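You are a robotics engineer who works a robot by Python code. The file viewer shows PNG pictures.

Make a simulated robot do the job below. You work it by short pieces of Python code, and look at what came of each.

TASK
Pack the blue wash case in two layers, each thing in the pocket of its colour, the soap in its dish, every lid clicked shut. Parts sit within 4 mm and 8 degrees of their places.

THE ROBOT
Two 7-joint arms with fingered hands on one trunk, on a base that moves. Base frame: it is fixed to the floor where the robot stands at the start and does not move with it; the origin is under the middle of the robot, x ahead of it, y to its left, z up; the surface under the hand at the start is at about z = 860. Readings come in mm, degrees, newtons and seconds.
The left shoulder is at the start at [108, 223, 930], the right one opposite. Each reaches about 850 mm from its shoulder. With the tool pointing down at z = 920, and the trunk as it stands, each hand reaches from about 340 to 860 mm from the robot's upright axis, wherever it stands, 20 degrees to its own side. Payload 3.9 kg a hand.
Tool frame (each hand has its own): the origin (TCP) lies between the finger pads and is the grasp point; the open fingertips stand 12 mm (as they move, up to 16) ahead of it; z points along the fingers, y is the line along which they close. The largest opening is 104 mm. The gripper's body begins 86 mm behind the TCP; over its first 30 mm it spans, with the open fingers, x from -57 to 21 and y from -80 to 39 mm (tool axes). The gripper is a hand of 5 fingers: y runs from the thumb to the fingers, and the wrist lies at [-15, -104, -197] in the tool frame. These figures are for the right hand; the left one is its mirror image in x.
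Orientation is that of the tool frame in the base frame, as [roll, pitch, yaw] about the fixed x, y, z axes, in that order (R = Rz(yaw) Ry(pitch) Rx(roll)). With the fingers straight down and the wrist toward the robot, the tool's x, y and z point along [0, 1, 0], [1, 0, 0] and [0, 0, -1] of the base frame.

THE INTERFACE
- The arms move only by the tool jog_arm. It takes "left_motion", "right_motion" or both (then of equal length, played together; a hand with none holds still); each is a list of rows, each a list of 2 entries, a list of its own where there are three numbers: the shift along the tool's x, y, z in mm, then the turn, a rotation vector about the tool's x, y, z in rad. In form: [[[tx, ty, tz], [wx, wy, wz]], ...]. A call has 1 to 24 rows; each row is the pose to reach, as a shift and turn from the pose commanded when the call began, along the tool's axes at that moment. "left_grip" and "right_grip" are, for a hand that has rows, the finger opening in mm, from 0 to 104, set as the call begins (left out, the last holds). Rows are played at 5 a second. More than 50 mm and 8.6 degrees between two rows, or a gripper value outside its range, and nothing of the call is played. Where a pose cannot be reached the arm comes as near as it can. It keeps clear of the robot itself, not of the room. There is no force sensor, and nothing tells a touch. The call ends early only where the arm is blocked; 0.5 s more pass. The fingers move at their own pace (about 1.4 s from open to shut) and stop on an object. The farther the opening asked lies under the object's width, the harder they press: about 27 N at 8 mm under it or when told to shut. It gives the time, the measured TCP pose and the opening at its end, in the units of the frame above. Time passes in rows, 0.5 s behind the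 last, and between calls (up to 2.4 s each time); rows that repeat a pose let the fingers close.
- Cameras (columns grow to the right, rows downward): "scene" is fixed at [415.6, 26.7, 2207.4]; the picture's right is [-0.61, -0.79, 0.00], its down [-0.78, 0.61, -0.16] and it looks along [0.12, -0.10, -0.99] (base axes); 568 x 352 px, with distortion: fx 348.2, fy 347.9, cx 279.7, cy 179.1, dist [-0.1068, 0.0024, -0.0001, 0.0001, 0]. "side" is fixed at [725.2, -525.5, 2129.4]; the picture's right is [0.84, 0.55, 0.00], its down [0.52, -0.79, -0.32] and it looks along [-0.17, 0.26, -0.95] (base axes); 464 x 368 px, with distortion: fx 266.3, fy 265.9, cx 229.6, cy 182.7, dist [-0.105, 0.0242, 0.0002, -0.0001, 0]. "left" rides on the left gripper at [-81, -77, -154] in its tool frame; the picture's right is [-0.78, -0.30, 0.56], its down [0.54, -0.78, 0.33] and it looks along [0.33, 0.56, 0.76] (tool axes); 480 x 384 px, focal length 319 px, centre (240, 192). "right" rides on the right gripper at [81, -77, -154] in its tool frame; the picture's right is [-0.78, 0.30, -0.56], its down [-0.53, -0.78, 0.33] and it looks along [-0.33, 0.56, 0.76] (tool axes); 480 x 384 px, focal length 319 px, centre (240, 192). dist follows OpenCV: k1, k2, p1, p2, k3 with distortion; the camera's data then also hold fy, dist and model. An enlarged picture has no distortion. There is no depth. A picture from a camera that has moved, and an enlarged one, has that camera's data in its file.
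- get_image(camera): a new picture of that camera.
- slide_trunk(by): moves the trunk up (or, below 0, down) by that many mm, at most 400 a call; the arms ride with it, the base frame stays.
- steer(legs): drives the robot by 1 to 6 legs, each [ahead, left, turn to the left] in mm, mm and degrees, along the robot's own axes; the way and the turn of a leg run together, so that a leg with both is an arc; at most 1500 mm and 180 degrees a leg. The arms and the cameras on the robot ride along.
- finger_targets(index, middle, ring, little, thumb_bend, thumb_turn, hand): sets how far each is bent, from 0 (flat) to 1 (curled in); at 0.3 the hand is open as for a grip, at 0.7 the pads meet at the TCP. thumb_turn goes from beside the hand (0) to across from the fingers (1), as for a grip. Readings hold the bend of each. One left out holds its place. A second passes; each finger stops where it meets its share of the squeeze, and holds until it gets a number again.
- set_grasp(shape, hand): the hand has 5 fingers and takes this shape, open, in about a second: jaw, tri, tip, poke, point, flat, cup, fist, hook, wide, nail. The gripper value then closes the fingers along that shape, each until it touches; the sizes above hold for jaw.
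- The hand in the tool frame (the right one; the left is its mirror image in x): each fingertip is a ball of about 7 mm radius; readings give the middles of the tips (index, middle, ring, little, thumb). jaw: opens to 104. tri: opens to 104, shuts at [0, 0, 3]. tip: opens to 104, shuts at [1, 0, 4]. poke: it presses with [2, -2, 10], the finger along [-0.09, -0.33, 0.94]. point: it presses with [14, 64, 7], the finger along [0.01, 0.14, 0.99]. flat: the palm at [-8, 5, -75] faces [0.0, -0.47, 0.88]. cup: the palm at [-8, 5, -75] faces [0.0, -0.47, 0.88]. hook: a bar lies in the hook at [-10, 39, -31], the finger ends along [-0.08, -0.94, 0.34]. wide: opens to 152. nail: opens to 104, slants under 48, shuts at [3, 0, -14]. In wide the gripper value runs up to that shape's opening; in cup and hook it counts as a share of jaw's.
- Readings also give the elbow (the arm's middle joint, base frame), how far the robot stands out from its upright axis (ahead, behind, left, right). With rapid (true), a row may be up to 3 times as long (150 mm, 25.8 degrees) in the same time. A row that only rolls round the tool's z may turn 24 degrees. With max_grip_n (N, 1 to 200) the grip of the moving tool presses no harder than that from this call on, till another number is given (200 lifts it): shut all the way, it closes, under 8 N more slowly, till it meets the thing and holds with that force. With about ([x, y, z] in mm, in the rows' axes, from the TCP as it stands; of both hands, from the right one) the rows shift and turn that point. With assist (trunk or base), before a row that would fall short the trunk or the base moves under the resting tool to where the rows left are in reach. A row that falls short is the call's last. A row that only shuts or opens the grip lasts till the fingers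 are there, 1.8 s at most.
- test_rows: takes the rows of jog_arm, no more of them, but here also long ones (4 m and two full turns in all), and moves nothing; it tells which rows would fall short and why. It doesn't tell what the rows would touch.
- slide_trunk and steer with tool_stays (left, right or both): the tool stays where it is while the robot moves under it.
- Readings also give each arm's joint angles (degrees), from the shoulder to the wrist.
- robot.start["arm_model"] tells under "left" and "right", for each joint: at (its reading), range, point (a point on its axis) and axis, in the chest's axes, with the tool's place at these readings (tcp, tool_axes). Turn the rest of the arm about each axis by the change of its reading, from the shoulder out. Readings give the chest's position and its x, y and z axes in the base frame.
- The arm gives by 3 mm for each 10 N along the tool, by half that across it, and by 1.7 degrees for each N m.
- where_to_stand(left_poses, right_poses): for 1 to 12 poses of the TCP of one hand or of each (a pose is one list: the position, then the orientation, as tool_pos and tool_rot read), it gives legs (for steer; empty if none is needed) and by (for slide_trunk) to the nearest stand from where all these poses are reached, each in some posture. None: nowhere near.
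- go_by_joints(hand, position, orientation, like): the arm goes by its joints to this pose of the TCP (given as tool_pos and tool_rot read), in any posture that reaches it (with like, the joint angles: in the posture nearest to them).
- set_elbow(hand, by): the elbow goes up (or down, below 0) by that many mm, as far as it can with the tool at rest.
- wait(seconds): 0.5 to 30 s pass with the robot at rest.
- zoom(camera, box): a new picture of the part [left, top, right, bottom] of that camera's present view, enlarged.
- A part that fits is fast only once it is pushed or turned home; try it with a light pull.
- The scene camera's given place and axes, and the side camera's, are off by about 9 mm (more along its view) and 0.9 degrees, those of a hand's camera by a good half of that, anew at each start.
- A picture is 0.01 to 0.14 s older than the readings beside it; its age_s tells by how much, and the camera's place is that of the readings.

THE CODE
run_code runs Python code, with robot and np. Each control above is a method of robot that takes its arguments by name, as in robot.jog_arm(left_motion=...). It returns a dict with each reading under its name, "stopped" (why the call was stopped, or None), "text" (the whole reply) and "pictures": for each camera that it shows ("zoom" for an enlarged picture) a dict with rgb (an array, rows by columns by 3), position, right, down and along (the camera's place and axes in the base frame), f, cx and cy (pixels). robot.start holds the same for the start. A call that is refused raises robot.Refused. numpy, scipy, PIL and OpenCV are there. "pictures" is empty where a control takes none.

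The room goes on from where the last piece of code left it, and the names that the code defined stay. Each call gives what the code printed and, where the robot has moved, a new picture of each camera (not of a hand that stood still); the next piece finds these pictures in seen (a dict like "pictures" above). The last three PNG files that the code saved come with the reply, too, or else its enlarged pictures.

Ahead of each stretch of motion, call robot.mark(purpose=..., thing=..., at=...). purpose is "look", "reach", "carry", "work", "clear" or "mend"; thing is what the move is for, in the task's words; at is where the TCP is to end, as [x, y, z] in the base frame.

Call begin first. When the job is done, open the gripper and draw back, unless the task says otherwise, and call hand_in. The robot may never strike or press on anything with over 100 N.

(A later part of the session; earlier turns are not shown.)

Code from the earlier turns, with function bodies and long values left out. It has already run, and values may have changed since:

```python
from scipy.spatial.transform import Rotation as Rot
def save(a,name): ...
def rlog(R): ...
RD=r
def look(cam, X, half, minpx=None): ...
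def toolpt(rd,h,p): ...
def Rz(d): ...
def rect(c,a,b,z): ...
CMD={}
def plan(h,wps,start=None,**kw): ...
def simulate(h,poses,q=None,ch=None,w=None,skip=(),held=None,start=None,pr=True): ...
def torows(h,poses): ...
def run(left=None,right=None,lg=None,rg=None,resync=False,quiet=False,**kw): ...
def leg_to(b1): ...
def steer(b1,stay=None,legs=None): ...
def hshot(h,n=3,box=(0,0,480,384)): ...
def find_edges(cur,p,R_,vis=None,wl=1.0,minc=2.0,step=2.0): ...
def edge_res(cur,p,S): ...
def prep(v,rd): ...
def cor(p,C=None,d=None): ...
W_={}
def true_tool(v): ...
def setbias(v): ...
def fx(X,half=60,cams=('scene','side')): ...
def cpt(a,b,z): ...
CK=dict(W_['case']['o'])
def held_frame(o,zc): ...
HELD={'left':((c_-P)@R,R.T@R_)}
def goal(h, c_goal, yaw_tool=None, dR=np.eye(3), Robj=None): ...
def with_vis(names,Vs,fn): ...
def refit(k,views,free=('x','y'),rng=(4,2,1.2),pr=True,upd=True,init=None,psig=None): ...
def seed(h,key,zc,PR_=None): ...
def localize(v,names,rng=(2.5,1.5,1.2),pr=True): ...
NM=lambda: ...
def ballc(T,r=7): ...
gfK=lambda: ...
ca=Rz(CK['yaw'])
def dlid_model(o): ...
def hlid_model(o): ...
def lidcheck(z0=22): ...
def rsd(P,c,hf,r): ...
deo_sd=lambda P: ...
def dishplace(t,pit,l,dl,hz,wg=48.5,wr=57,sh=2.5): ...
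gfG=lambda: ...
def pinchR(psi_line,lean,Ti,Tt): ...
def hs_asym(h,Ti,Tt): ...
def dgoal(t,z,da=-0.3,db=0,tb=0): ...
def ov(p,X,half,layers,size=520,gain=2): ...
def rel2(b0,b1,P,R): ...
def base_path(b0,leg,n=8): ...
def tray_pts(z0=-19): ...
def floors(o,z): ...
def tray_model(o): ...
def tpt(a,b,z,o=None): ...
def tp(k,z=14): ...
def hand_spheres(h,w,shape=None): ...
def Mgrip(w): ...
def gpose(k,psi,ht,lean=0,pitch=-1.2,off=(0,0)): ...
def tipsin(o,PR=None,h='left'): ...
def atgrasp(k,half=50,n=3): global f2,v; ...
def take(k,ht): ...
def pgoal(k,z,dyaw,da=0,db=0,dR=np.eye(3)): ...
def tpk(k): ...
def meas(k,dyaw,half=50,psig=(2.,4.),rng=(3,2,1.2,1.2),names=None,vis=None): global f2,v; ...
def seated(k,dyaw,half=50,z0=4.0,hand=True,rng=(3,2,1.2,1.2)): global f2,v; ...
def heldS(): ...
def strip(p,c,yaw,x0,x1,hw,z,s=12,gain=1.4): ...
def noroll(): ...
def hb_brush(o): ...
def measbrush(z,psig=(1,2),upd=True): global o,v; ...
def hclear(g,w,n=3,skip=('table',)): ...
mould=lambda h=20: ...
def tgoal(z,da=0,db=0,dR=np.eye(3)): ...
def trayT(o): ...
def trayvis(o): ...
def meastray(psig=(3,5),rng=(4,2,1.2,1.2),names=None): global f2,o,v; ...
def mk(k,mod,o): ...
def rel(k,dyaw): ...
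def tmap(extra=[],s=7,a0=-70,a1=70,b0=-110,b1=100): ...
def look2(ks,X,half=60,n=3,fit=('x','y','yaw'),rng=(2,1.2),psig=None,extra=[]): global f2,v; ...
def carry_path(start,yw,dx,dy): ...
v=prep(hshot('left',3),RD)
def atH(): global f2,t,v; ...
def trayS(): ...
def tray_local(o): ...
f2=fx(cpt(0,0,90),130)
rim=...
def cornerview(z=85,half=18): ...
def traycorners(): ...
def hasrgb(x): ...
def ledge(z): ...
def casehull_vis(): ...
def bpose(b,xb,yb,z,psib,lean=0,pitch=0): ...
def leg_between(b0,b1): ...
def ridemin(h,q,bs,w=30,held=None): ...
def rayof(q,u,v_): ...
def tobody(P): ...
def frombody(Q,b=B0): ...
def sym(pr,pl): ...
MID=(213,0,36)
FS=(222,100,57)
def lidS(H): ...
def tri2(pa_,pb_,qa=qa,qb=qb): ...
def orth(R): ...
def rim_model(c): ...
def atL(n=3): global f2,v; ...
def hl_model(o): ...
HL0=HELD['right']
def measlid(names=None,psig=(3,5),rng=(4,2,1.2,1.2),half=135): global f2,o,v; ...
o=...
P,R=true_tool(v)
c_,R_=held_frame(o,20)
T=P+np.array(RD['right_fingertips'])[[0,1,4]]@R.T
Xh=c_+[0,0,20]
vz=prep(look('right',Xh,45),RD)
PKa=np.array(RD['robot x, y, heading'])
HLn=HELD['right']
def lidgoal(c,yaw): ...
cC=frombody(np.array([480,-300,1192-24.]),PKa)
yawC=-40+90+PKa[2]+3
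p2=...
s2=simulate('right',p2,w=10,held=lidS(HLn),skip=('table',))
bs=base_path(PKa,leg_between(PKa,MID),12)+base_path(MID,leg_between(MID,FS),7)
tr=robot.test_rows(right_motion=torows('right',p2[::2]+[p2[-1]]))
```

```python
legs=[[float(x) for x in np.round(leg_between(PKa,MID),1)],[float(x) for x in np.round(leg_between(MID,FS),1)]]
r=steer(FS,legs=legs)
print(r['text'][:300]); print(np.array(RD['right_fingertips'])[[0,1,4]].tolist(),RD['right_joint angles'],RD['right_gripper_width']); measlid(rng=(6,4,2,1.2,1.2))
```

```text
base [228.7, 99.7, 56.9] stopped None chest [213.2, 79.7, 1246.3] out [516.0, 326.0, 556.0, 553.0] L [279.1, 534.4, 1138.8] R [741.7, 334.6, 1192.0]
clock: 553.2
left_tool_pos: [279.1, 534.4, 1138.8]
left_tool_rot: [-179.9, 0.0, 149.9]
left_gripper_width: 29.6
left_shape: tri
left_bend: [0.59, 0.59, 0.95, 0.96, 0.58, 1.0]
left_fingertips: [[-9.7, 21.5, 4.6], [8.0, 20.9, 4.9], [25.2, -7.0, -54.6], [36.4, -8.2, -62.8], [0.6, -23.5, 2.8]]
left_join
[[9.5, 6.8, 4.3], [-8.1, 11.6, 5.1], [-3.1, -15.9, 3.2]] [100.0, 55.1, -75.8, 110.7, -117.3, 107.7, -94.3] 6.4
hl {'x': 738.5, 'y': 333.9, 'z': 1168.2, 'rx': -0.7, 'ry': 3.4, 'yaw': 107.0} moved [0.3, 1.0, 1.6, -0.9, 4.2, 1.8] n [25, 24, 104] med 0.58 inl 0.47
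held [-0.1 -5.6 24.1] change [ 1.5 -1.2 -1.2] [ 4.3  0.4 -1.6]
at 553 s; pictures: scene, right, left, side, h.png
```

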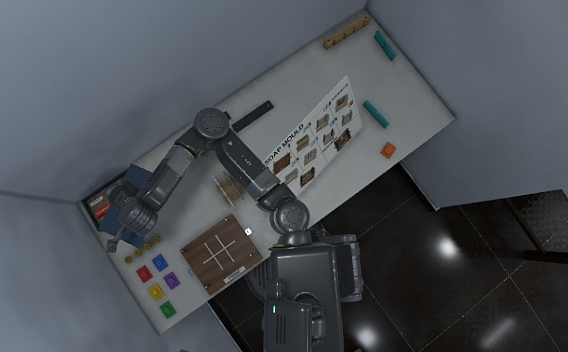

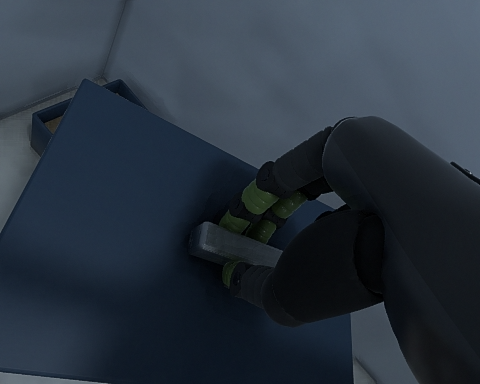

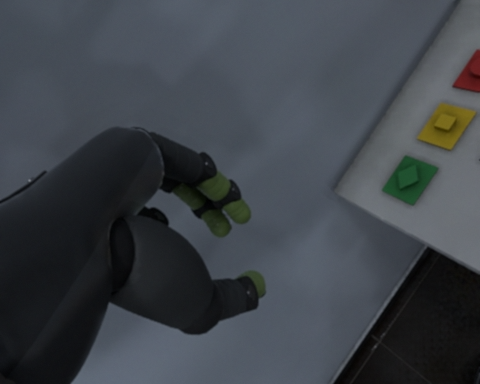

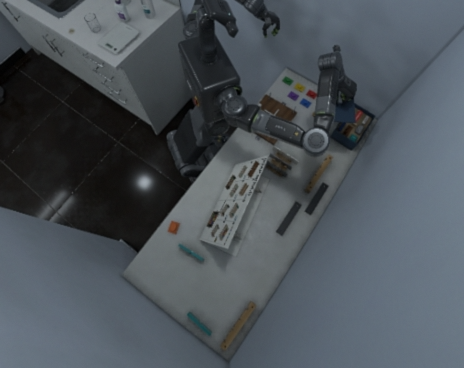

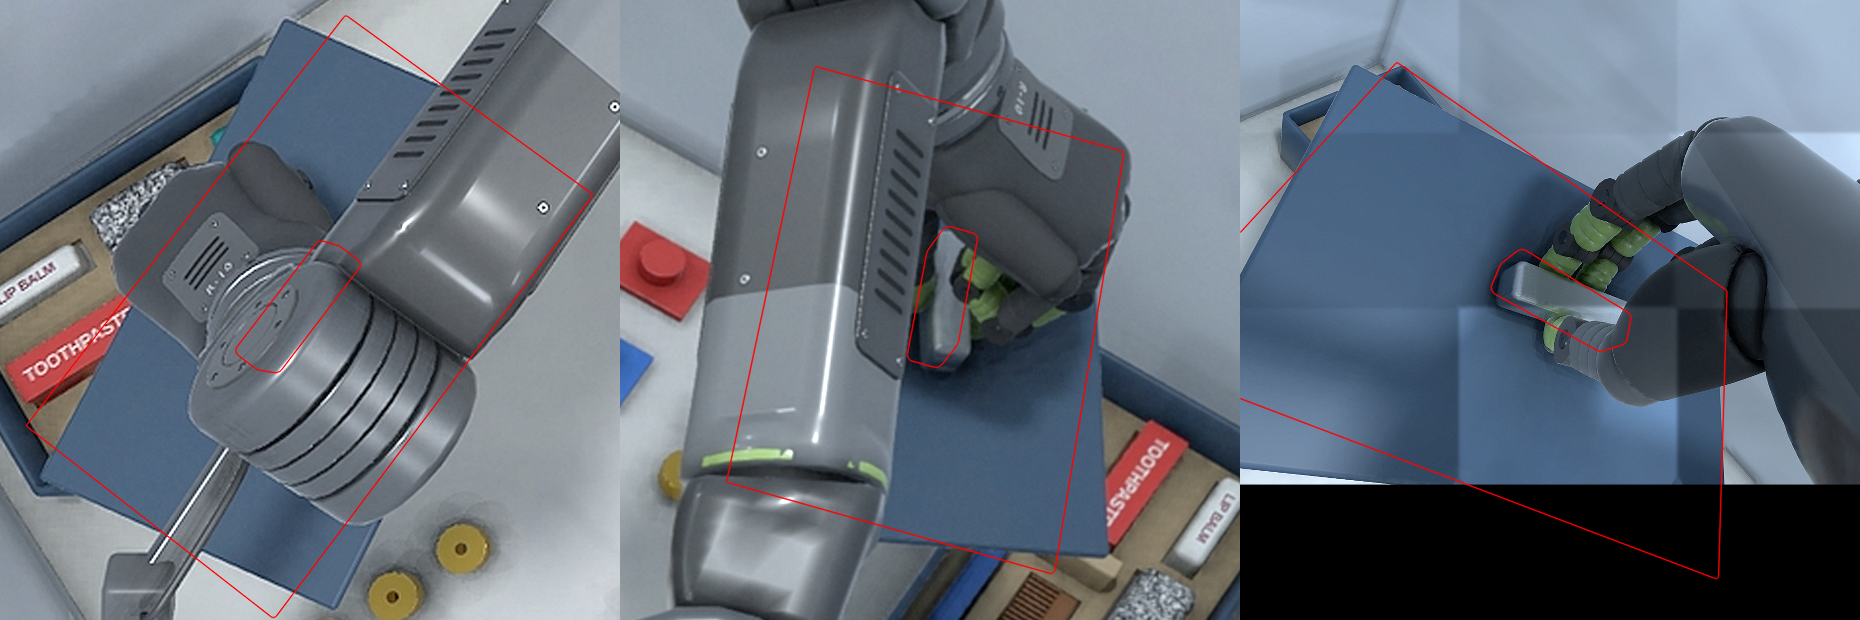

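```python
best=None
for yw in(115,117,119):
  for rx,ry in((0,0),(2,0),(-2,0),(0,2),(0,-2)):
    oo=refit('hl',f2+[v],free=('x','y','z','rx','ry','yaw'),rng=(6,3,1.5,1.2),init=dict(x=738.5,y=333,z=1167,rx=rx,ry=ry,yaw=yw),psig=(4,6),upd=False,pr=False)
    cur=hl_model(oo); n_=0
    for p_ in f2+[v]:
        S=find_edges(cur,cor(p_),1.2,None,W_['hl']['wl'])
        if S: n_+=(abs(edge_res(cur,cor(p_),S))<.5).sum()
    if best is None or n_>best[0]: best=(n_,oo)
o=refit('hl',f2+[v],free=('x','y','z','rx','ry','yaw'),rng=(1.5,1.2),init=best[1],psig=(4,6))
P,R=true_tool(v); c_,R_=held_frame(o,20); HELD['right']=((c_-P)@R,R.T@R_); print(HELD['right'][0].round(1),HL0[0].round(1),np.degrees(rlog(HELD['right'][1]@HL0[1].T)).round(1))
T=P+np.array(RD['right_fingertips'])[[0,1,4]]@R.T; print('tips on lid',((T-c_)@R_).round(1).tolist())
Xh=c_+[0,0,20]; vz=prep(look('right',Xh,45),RD)
save(np.hstack([ov(p_,c_+[0,0,10],135,[(hl_model(o),(255,0,0))],600,1.7) for p_ in f2+[v]]),'h.png'); save(ov(vz,Xh,45,[(hl_model(o)+ballc(T),(255,0,0))],700,2.2),'h2.png')
```

```text
hl {'x': 739.8, 'y': 332.1, 'z': 1167.5, 'rx': 2.4, 'ry': 1.2, 'yaw': 118.2} moved [0.1, 0.3, -0.4, -0.2, -0.2, -0.2] n [116, 104, 181] med 0.20 inl 0.75
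[-1.5 -3.8 24.8] [-0.7 -3.4 24.3] [  1.2   0.8 -11.4]
tips on lid [[9.0, -11.8, 20.8], [-9.2, -13.1, 20.3], [1.1, 13.0, 21.1]]
at 553 s; pictures: h.png, h2.png
```

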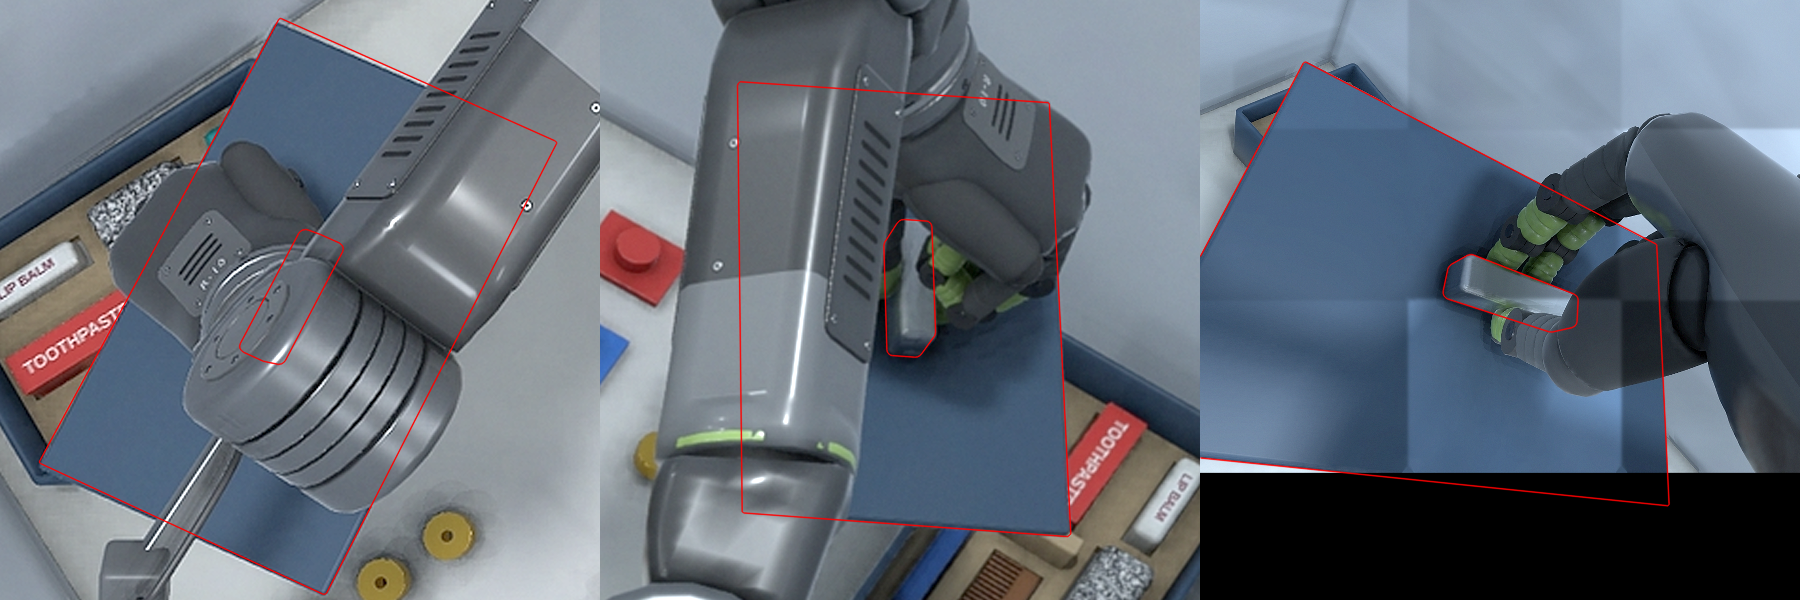

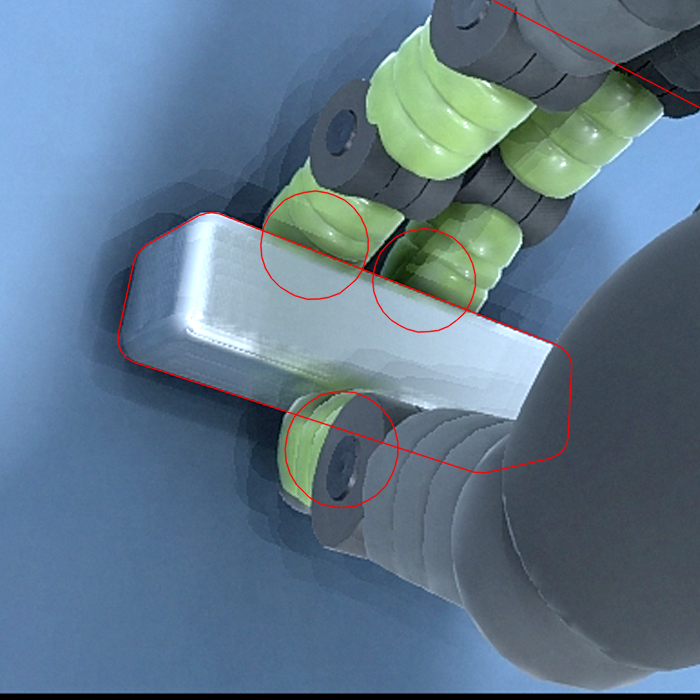

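```python
yC=CK['yaw']+90
def lgoal(z,da=0,db=0,dyaw=0,dR=np.eye(3)): return goal('right',cpt(da,db,z),Robj=dR@Rz(yC+dyaw))
p3=plan('right',[lgoal(150,-35,-25,3)+(45,),lgoal(98,-8,-4)],v0=3,v1=3,acc=4,vmax=26)
s3=simulate('right',p3,w=10,held=lidS(HELD['right']),skip=('table',))
for dy in(-12,8):
    Hx=(HELD['right'][0],Rz(-dy)@HELD['right'][1]); simulate('right',p3,w=10,held=lidS(Hx),skip=('table',))
simulate('right',[lgoal(74),lgoal(60)],q=s3['q'],start=p3[-1],w=10,skip=('table',));
```

```text
right rows 18 ikerr 0.2 jm 7 q [  83.   24.  -87.   46. -134.   89.  -84.] elb [ 686.  182. 1206.] | hand-caseL 18@17, hand-caseF 18@17, hand-caseR 18@17, hand-caseN 20@17, hand-wallL 32@17
right rows 18 ikerr 0.2 jm 7 q [  83.   24.  -87.   46. -134.   89.  -84.] elb [ 686.  182. 1206.] | hand-wallB 14@17, hand-caseR 17@17, hand-caseN 17@17, hand-caseF 18@17, hand-caseL 19@17
right rows 18 ikerr 0.2 jm 7 q [  83.   24.  -87.   46. -134.   89.  -84.] elb [ 686.  182. 1206.] | hand-caseL 17@17, hand-caseN 18@17, hand-caseF 18@17, hand-caseR 18@17, hand-wallB 26@17
right rows 2 ikerr 0.1 jm 28 q [  79.   21.  -88.   38. -134.   83.  -85.] elb [ 673.  195. 1188.] | hand-wallL 29@1, hand-caseF 35@1, hand-caseN 41@1, hand-wallB 59@1, hand-caseR 72@1
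at 553 s; pictures: none, as the robot has not moved
```

```python
r=run(right=p3)
print(np.array(RD['right_fingertips'])[[0,1,4]].tolist())
def lidfit(yaws=(0,),tilts=((0,0),),rng=(4,2,1.2,1.2),loc=True,half=135,new=True):
    global v,f2,o
    if new: v=prep(hshot('right',3),RD); f2=fx(toolpt(RD,'right',[0,0,20]),145)
    seed('right','hl',20); old=HELD['right']; o0=dict(W_['hl']['o']); best=None
    if loc:
        nm=[k for k in NM() if k in('case','nut0','nut1','nut2','nut3','tR','tB','tY','tP','tG','bar1')]
        with_vis(nm,[hl_model(o0)[0][1]],lambda:localize(v,nm)); seed('right','hl',20,true_tool(v)); o0=dict(W_['hl']['o'])
    for yw in yaws:
        for rx,ry in tilts:
            oo=refit('hl',f2+[v],free=('x','y','z','rx','ry','yaw'),rng=rng,init={**o0,'yaw':o0['yaw']+yw,'rx':o0['rx']+rx,'ry':o0['ry']+ry},psig=(4,6),upd=False,pr=False); cur=hl_model(oo); n_=0
            for p_ in f2+[v]:
                S=find_edges(cur,cor(p_),1.2,W_['hl']['vis'](oo) if W_['hl']['vis'] else None,W_['hl']['wl'])
                if S: n_+=(abs(edge_res(cur,cor(p_),S))<.5).sum()
            if best is None or n_>best[0]: best=(n_,oo)
    o=refit('hl',f2+[v],free=('x','y','z','rx','ry','yaw'),rng=(1.2,),init=best[1],psig=(4,6)); P,R=true_tool(v); c_,R_=held_frame(o,20); HELD['right']=((c_-P)@R,R.T@R_)
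    print('held',HELD['right'][0].round(1),'change',(HELD['right'][0]-old[0]).round(1),np.degrees(rlog(HELD['right'][1]@old[1].T)).round(1))
    V=np.array([[a,b,0] for a,b in[(105.5,-65.5),(-105.5,-65.5),(-105.5,65.5),(105.5,65.5)]])
    print('in case',((c_-cpt(0,0,0))@ca).round(1),np.degrees(rlog(ca.T@R_@Rz(-90))).round(1),'plug corners',((c_+V@R_.T-cpt(0,0,0))@ca).round(1).tolist())
    T=P+np.array(RD['right_fingertips'])[[0,1,4]]@R.T; print('tips on lid',((T-c_)@R_).round(1).tolist())
    save(np.hstack([ov(p_,c_+[0,0,5],half,[(hl_model(o),(255,0,0)),(rim[1:],(0,255,0))],620,1.8) for p_ in f2+[v]]),'h.png')
lidfit(yaws=(-9,-6,-3,0,3),rng=(5,3,1.5,1.2))
```

```text
t 557.2 right [877.1, 457.9, 983.6] err [ 0.1  0.7 -0.3] [0.3 0.1 0.1] w 5.6 q [  84.   24.  -91.   46. -131.   88.  -83.] elb [ 687.  178. 1212.] chest z 1245.9
[[11.4, 7.6, 5.0], [-9.0, 10.2, 4.8], [0.4, -15.4, 2.3]]
right loc ['bar1'] n 39 med 0.13 true [876.9 457.4 983.1] -cmd [-0.1  0.3 -0.8] [0.3 0.1 0.1] -read [-0.2 -0.5 -0.5]
hl {'x': 874.0, 'y': 459.0, 'z': 958.4, 'rx': 1.2, 'ry': 0.7, 'yaw': 79.3} moved [-0.0, 0.0, -0.0, -0.0, -0.0, 0.0] n [117, 286, 203] med 0.20 inl 0.87
held [ 1.2 -4.4 24.6] change [ 2.7 -0.6 -0.2] [0.9 0.4 7.1]
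in case [-8.2 -0.9 97.3] [ 1.1  0.8 -6.9] plug corners [[69.5, 96.0, 98.3], [44.1, -113.5, 94.4], [-86.0, -97.7, 96.4], [-60.5, 111.7, 100.3]]
tips on lid [[9.8, -11.7, 19.9], [-10.8, -12.8, 20.7], [0.5, 12.2, 21.7]]
at 557 s; pictures: scene, right, side, h.png
```

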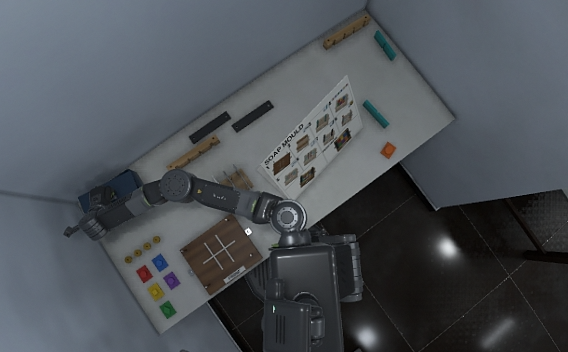

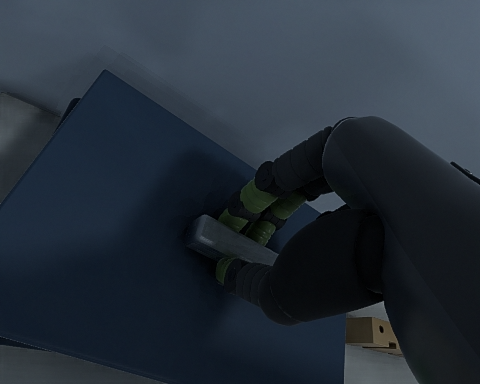

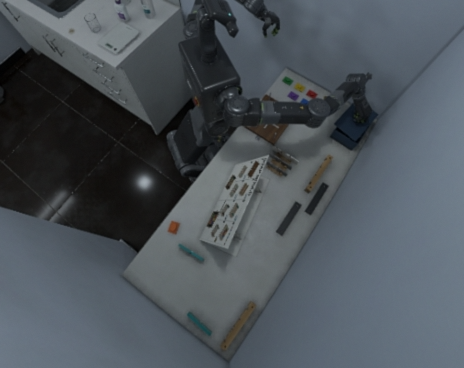

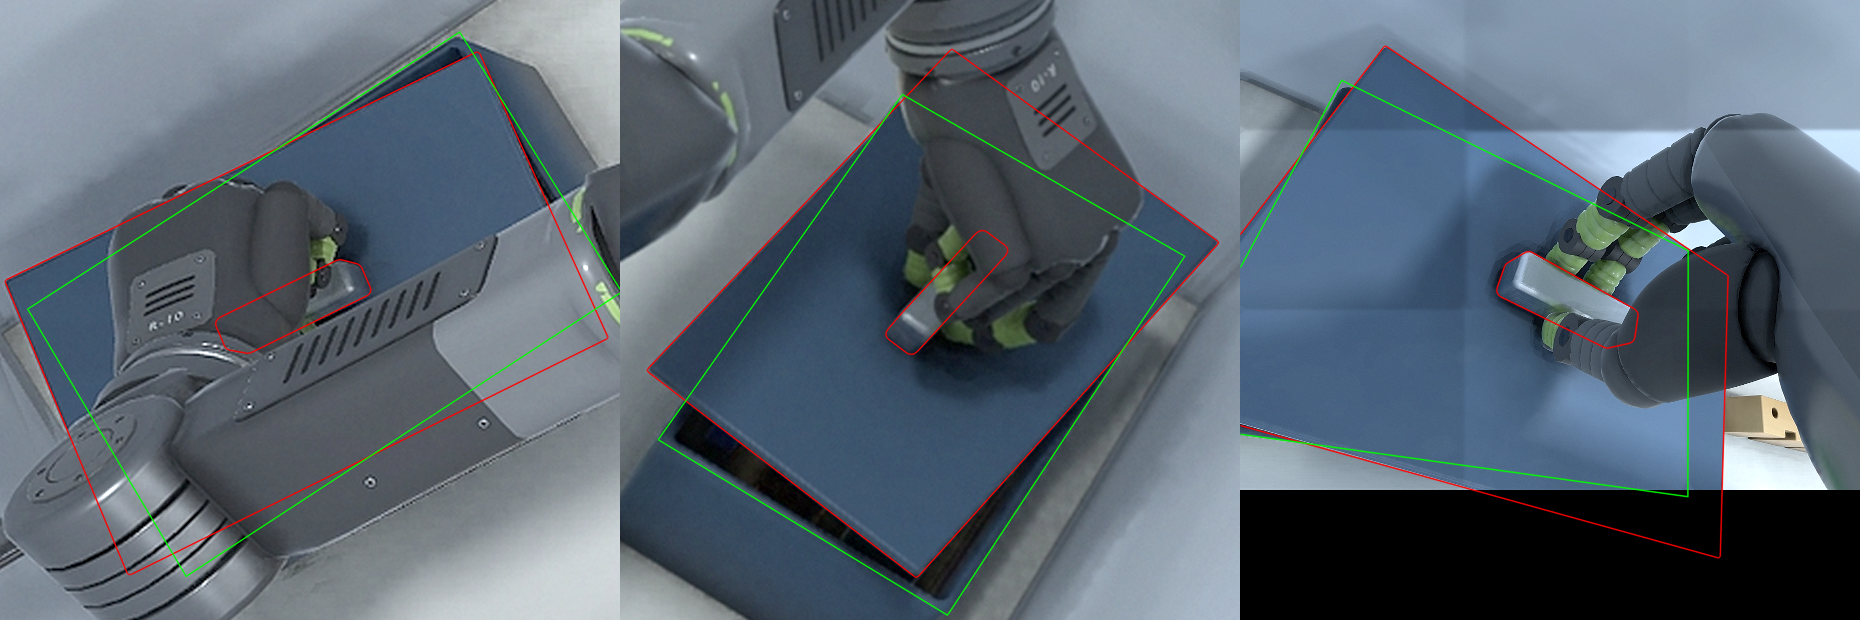

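```python
setbias(v)
p=plan('right',[lgoal(84.5,0,0,-0.5)],v0=2,v1=1.5,acc=2,vmax=8); print(len(p))
r=run(right=p)
print(np.array(RD['right_fingertips'])[[0,1,4]].tolist())
lidfit(yaws=(-3,0,3),rng=(4,2,1.2))
```

```text
9
t 559.2 right [885.6, 459.7, 970.5] err [0.6 1.1 0.2] [-0.1 -0.3 -0. ] w 5.6 q [  83.   25.  -92.   47. -132.   83.  -88.] elb [ 689.  173. 1203.] chest z 1245.9
[[10.7, 8.5, 3.6], [-9.0, 10.2, 4.8], [0.4, -15.4, 2.3]]
right loc ['case', 'bar1'] n 83 med 0.07 true [885.1 460.  971. ] -cmd [0.  1.4 0.7] [-0.1 -0.2  0.1] -read [-0.5  0.3  0.5]
hl {'x': 881.7, 'y': 461.0, 'z': 946.0, 'rx': 0.3, 'ry': -0.7, 'yaw': 86.8} moved [-0.0, -0.0, -0.0, -0.0, -0.0, 0.0] n [131, 278, 203] med 0.18 inl 0.87
held [ 1.2 -4.6 24.8] change [-0.  -0.2  0.2] [-0.5  0.6 -0.9]
in case [-0.2  1.4 84.9] [ 0.4 -0.7  0.6] plug corners [[64.3, 107.5, 86.4], [66.4, -103.5, 85.0], [-64.6, -104.8, 83.4], [-66.7, 106.2, 84.8]]
tips on lid [[9.0, -13.0, 21.5], [-10.8, -13.0, 20.9], [0.9, 11.7, 22.1]]
at 559 s; pictures: scene, right, side, h.png
```

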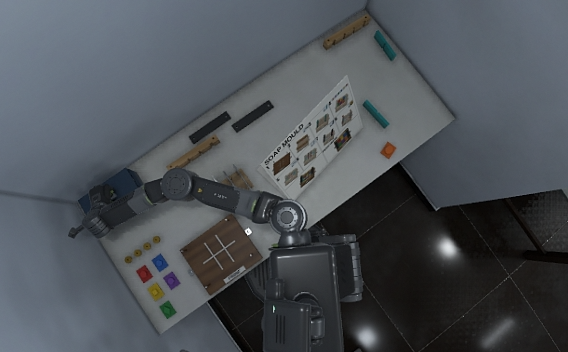

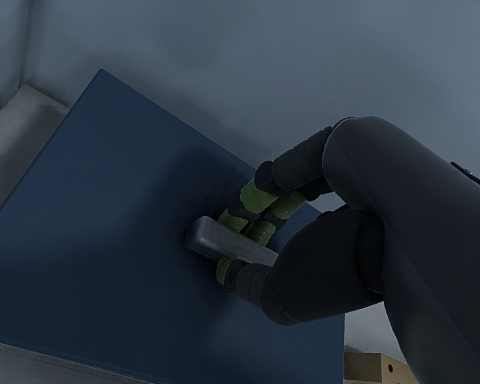

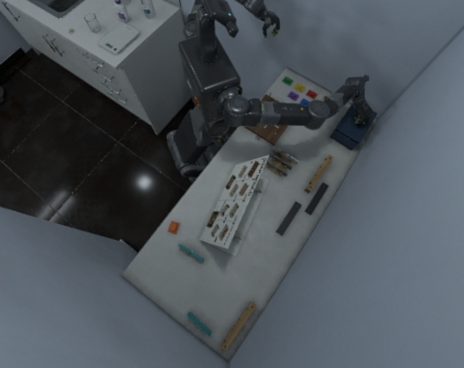

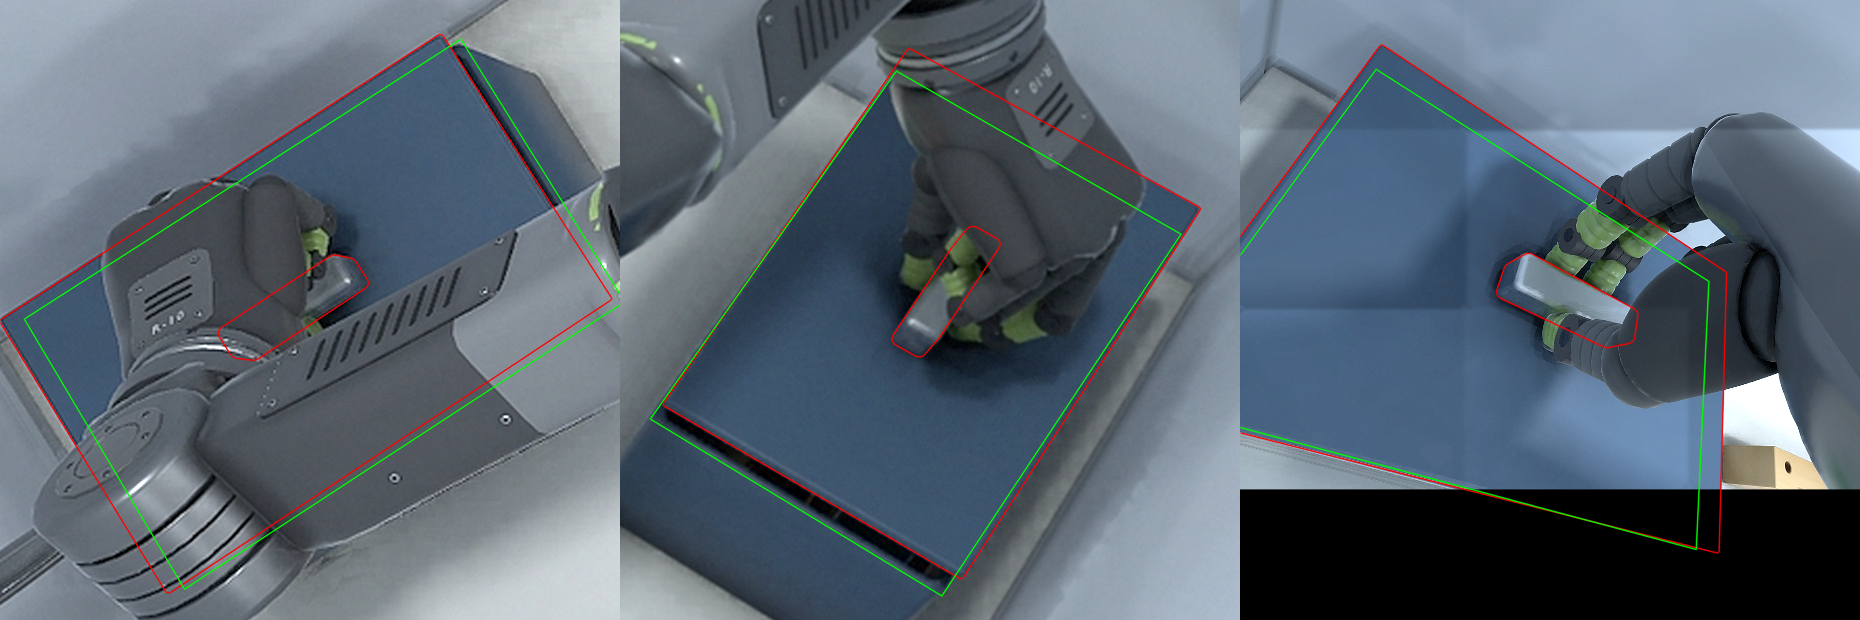

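```python
def hl_full(o,pa=211,pb=131):
    R=Rot.from_rotvec([o['rx'],o['ry'],0],degrees=True).as_matrix()@Rz(o['yaw']); T=lambda V:(V-[0,0,o['zc']])@R.T+[o['x'],o['y'],o['z']+o['zc']]
    return [('loop',T(rect((0,0),pa,pb,0)))]
def lidcorners(z=85,half=16,fn='h.png',ov_=True):
    rows_=[]
    for ci,lst in((0,[(70,110),(70,-108),(20,-108)]),(1,[(70,110),(70,-108),(-68,-108)])):
        for a,b in lst:
            X=cpt(a,b,z); pz=fx(X,25)[ci]
            rows_.append(np.vstack([ov(pz,X,half,[],300,2.6),ov(pz,X,half,[(hl_model(o),(255,0,0)),(hl_full(o),(255,255,0)),(rim,(0,255,0))],300,2.6)]))
    save(np.hstack(rows_),fn)
lidcorners()
oo=refit('hl',f2+[v],free=('x','y','z','rx','ry','yaw','t'),rng=(1.5,1.2),init=dict(a=221.6,b=141.6,t=4),psig=(4,6),upd=False)
c_,R_=held_frame(oo,20); print(((c_-cpt(0,0,0))@ca).round(1),np.degrees(rlog(ca.T@R_@Rz(-90))).round(1))
```

```text
hl {'x': 881.7, 'y': 461.3, 'z': 946.4, 'rx': 0.1, 'ry': -0.8, 'yaw': 86.8, 't': 4.7} moved [0.0, 0.3, 0.5, -0.2, -0.0, 0.0, 0.7] n [130, 266, 202] med 0.15 inl 0.86
[-0.1  1.6 85.4] [ 0.2 -0.8  0.6]
at 559 s; pictures: h.png
```

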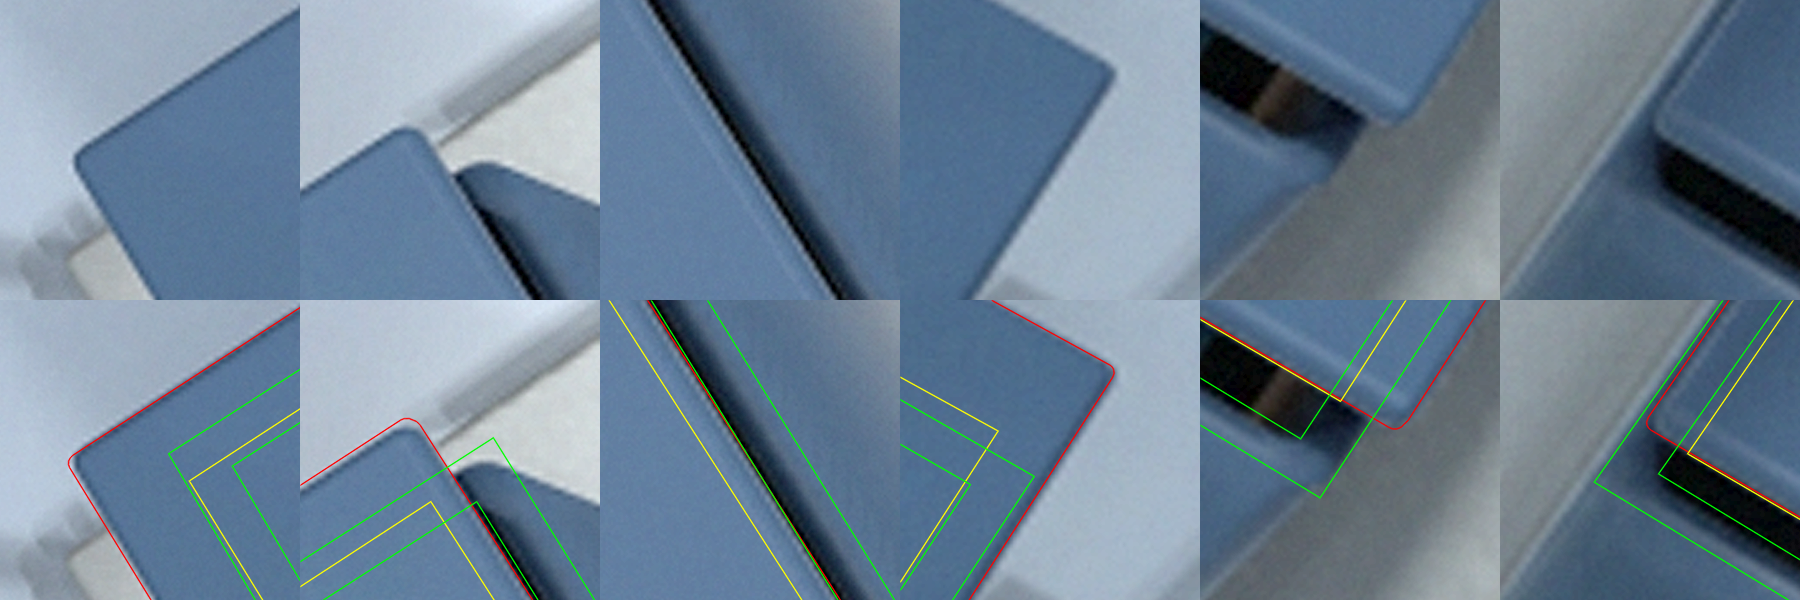

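```python
W_['hl']['o'].update(a=221.6,b=141.6,t=4.2)
lidfit(rng=(1.5,1.2),new=False); setbias(v)
g=lgoal(81.8); P0,R0=CMD['right']
r=run(right=plan('right',[g],v0=1.5,v1=1.2,acc=1,vmax=2.5))
lidfit(rng=(2.5,1.5,1.2))
```

```text
right loc ['case', 'bar1'] n 85 med 0.09 true [885.1 460.  971. ] -cmd [0.  1.4 0.7] [-0.1 -0.2  0.1] -read [-0.5  0.3  0.5]
hl {'x': 881.8, 'y': 461.2, 'z': 946.4, 'rx': 0.2, 'ry': -0.7, 'yaw': 86.9} moved [-0.0, -0.0, 0.0, 0.0, 0.0, 0.0] n [130, 258, 204] med 0.11 inl 0.88
held [ 1.4 -4.5 24.4] change [ 0.1  0.1 -0.4] [-0.  -0.1 -0.1]
in case [-0.1  1.5 85.3] [ 0.3 -0.7  0.6] plug corners [[64.2, 107.7, 86.6], [66.5, -103.3, 85.6], [-64.4, -104.7, 83.9], [-66.8, 106.3, 85.0]]
tips on lid [[8.8, -13.0, 21.1], [-11.0, -12.9, 20.5], [0.7, 11.8, 21.7]]
t 560.4 right [886.0, 458.0, 966.6] err [ 0.6 -0.6 -0.9] [ 0.  -0.1  0. ] w 5.6 q [  83.   25.  -92.   45. -131.   82.  -88.] elb [ 688.  174. 1206.] chest z 1245.9
right loc ['bar1'] n 50 med 0.09 true [886.4 457.7 967.3] -cmd [ 1.1 -0.8 -0.2] [ 0.1 -0.1 -0. ] -read [ 0.4 -0.3  0.7]
hl {'x': 882.8, 'y': 458.9, 'z': 942.9, 'rx': 0.3, 'ry': -0.3, 'yaw': 87.0} moved [-0.0, -0.0, 0.0, -0.0, 0.0, 0.0] n [128, 258, 201] med 0.11 inl 0.91
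held [ 1.3 -4.7 24.2] change [-0.  -0.2 -0.2] [-0.2  0.3 -0.8]
in case [ 0.9 -0.7 81.8] [ 0.3 -0.3  0.8] plug corners [[65.0, 105.7, 82.8], [67.8, -105.3, 81.5], [-63.1, -107.1, 80.8], [-66.0, 103.9, 82.0]]
tips on lid [[8.9, -12.0, 20.4], [-11.1, -13.1, 20.3], [1.0, 11.5, 21.5]]
at 560 s; pictures: scene, right, side, h.png
```

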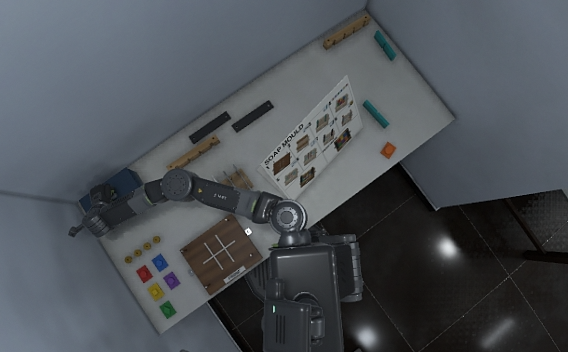

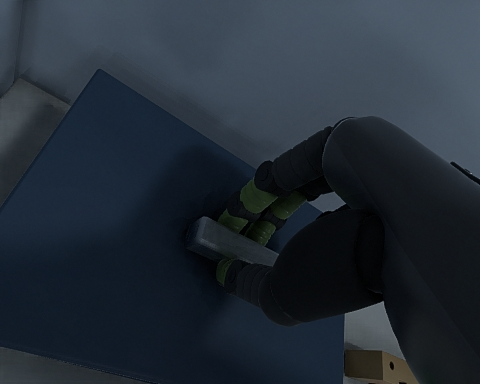

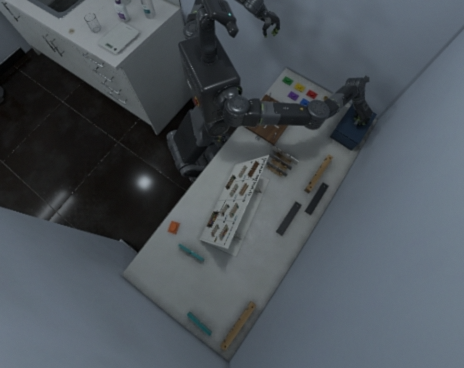

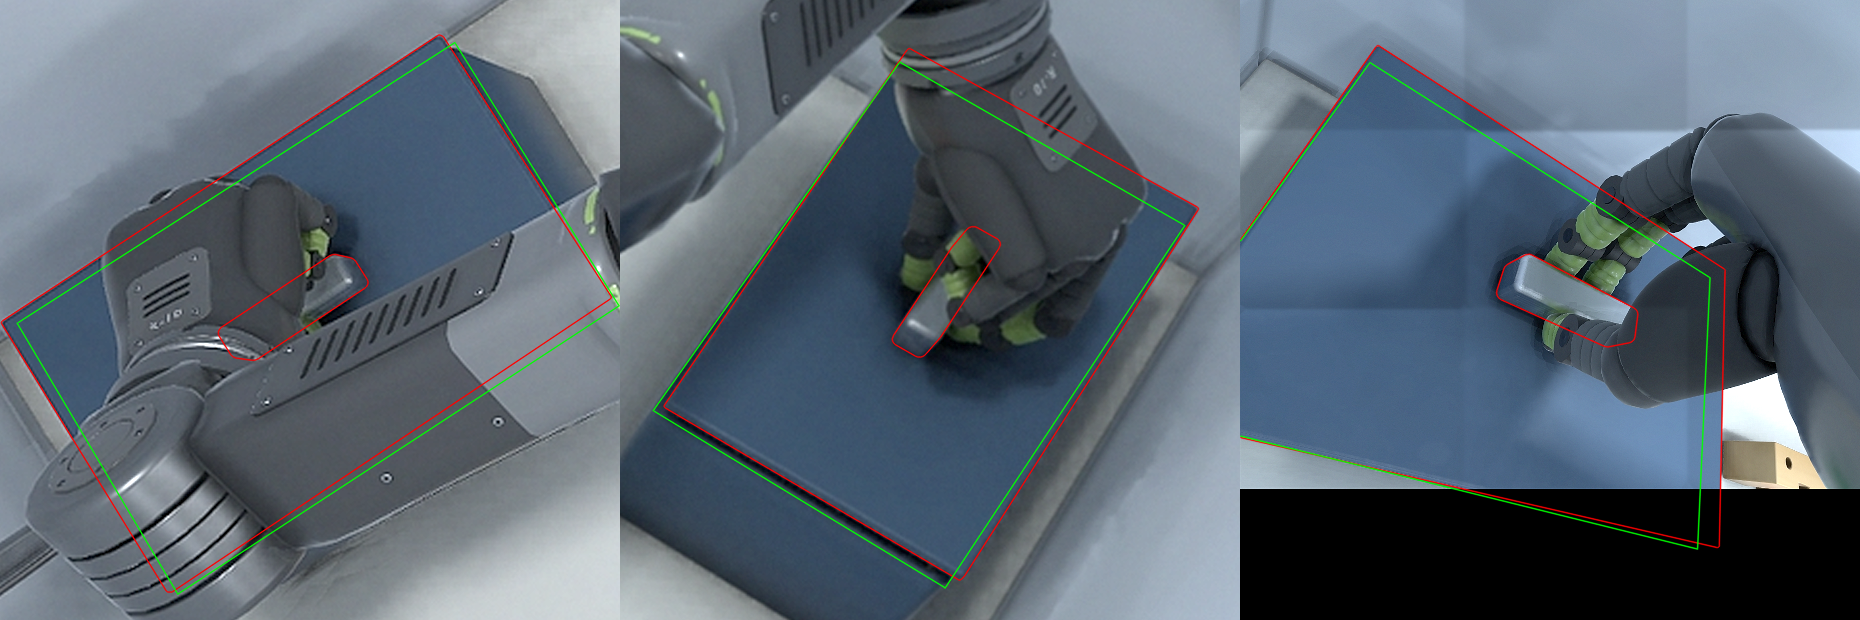

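```python
setbias(v); g=lgoal(81.2,0.15,-0.1,-0.1)
r=run(right=plan('right',[g],v0=1.5,v1=1.2,acc=1,vmax=2.5))
lidfit(rng=(2.5,1.5,1.2))
```

```text
t 561.4 right [886.3, 459.0, 966.6] err [ 0.5  0.5 -0.1] [-0.4  0.1 -0.2] w 5.6 q [  83.   23.  -92.   43. -131.   83.  -89.] elb [ 680.  183. 1203.] chest z 1245.9
right loc ['bar1'] n 50 med 0.11 true [886.  458.8 966.4] -cmd [ 0.2  0.3 -0.3] [-0.3  0.1 -0.2] -read [-0.3 -0.2 -0.2]
hl {'x': 882.0, 'y': 459.9, 'z': 942.2, 'rx': -0.2, 'ry': 0.0, 'yaw': 86.1} moved [-0.0, -0.0, 0.0, 0.0, -0.0, 0.0] n [127, 284, 200] med 0.10 inl 0.87
held [ 1.2 -5.1 24. ] change [-0.1 -0.3 -0.2] [-0.1  0.1 -0.1]
in case [-0.1  0.  81.1] [-0.2 -0.  -0.2] plug corners [[65.8, 105.3, 80.8], [65.1, -105.7, 81.5], [-65.9, -105.2, 81.5], [-65.2, 105.8, 80.8]]
tips on lid [[9.0, -12.4, 20.2], [-11.0, -13.5, 20.1], [1.1, 11.1, 21.3]]
at 561 s; pictures: scene, side, h.png
```

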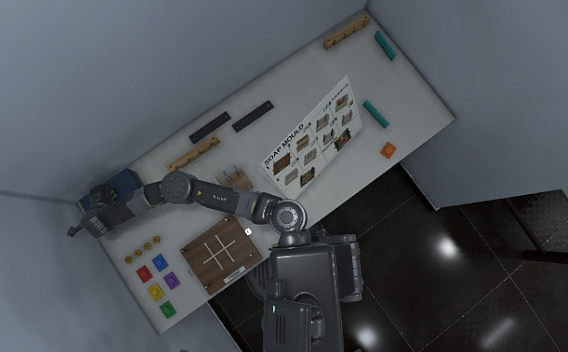

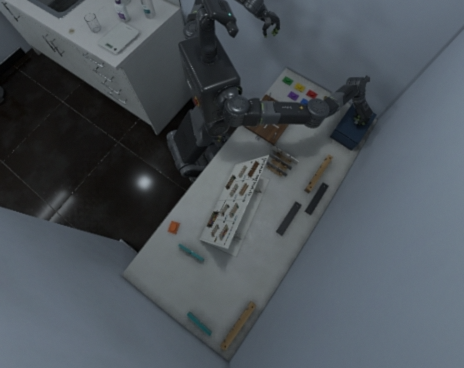

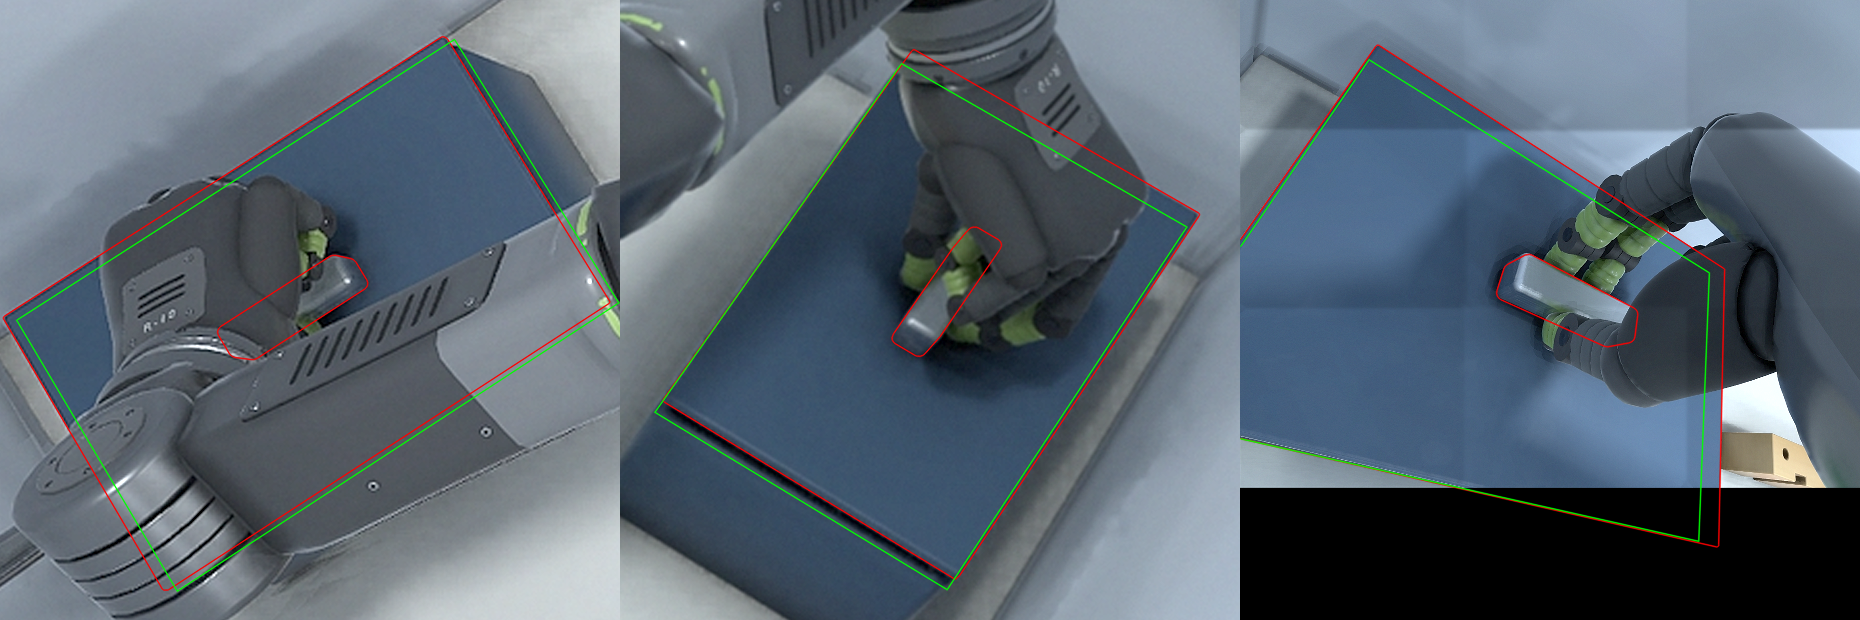

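```python
setbias(v); PA,RA=CMD['right']; zA=81.1
robot.mark(purpose='work',thing='case lid',at=(PA+[0,0,-7.3]).round(1).tolist())
r=run(right=[(PA+[0,0,-z],RA) for z in(1.2,2.8,4.5,6.1)])
print(np.array(RD['right_fingertips'])[[0,1,4]].tolist())
lidfit(rng=(3,1.5,1.2),tilts=((0,0),))
```

```text
t 562.4 right [886.7, 456.0, 961.2] err [ 0.7 -2.8  0.9] [-0.2 -0.  -0.1] w 5.7 q [  82.   23.  -92.   43. -131.   83.  -89.] elb [ 683.  184. 1206.] chest z 1245.3
[[14.3, 6.0, 3.7], [-9.0, 10.2, 4.8], [1.9, -16.8, 3.6]]
right loc ['case', 'bar1'] n 133 med 0.20 true [886.8 456.  960.7] -cmd [ 0.8 -2.8  0.4] [-0.  -0.  -0.3] -read [ 0.1 -0.  -0.5]
hl {'x': 881.4, 'y': 458.8, 'z': 938.4, 'rx': -0.4, 'ry': 0.3, 'yaw': 86.7} moved [-0.0, 0.0, 0.2, -0.1, 0.1, -0.0] n [123, 247, 171] med 0.23 inl 0.76
held [ 2.6 -6.7 22. ] change [ 1.3 -1.7 -2. ] [ 0.2 -0.2 -0.9]
in case [-0.7 -1.1 77.4] [-0.4  0.3  0.5] plug corners [[63.9, 104.9, 76.3], [65.7, -106.1, 77.8], [-65.3, -107.2, 78.4], [-67.1, 103.8, 76.9]]
tips on lid [[10.8, -13.4, 18.4], [-12.9, -14.7, 18.2], [1.2, 10.8, 17.9]]
at 562 s; pictures: scene, right, side, h.png
```

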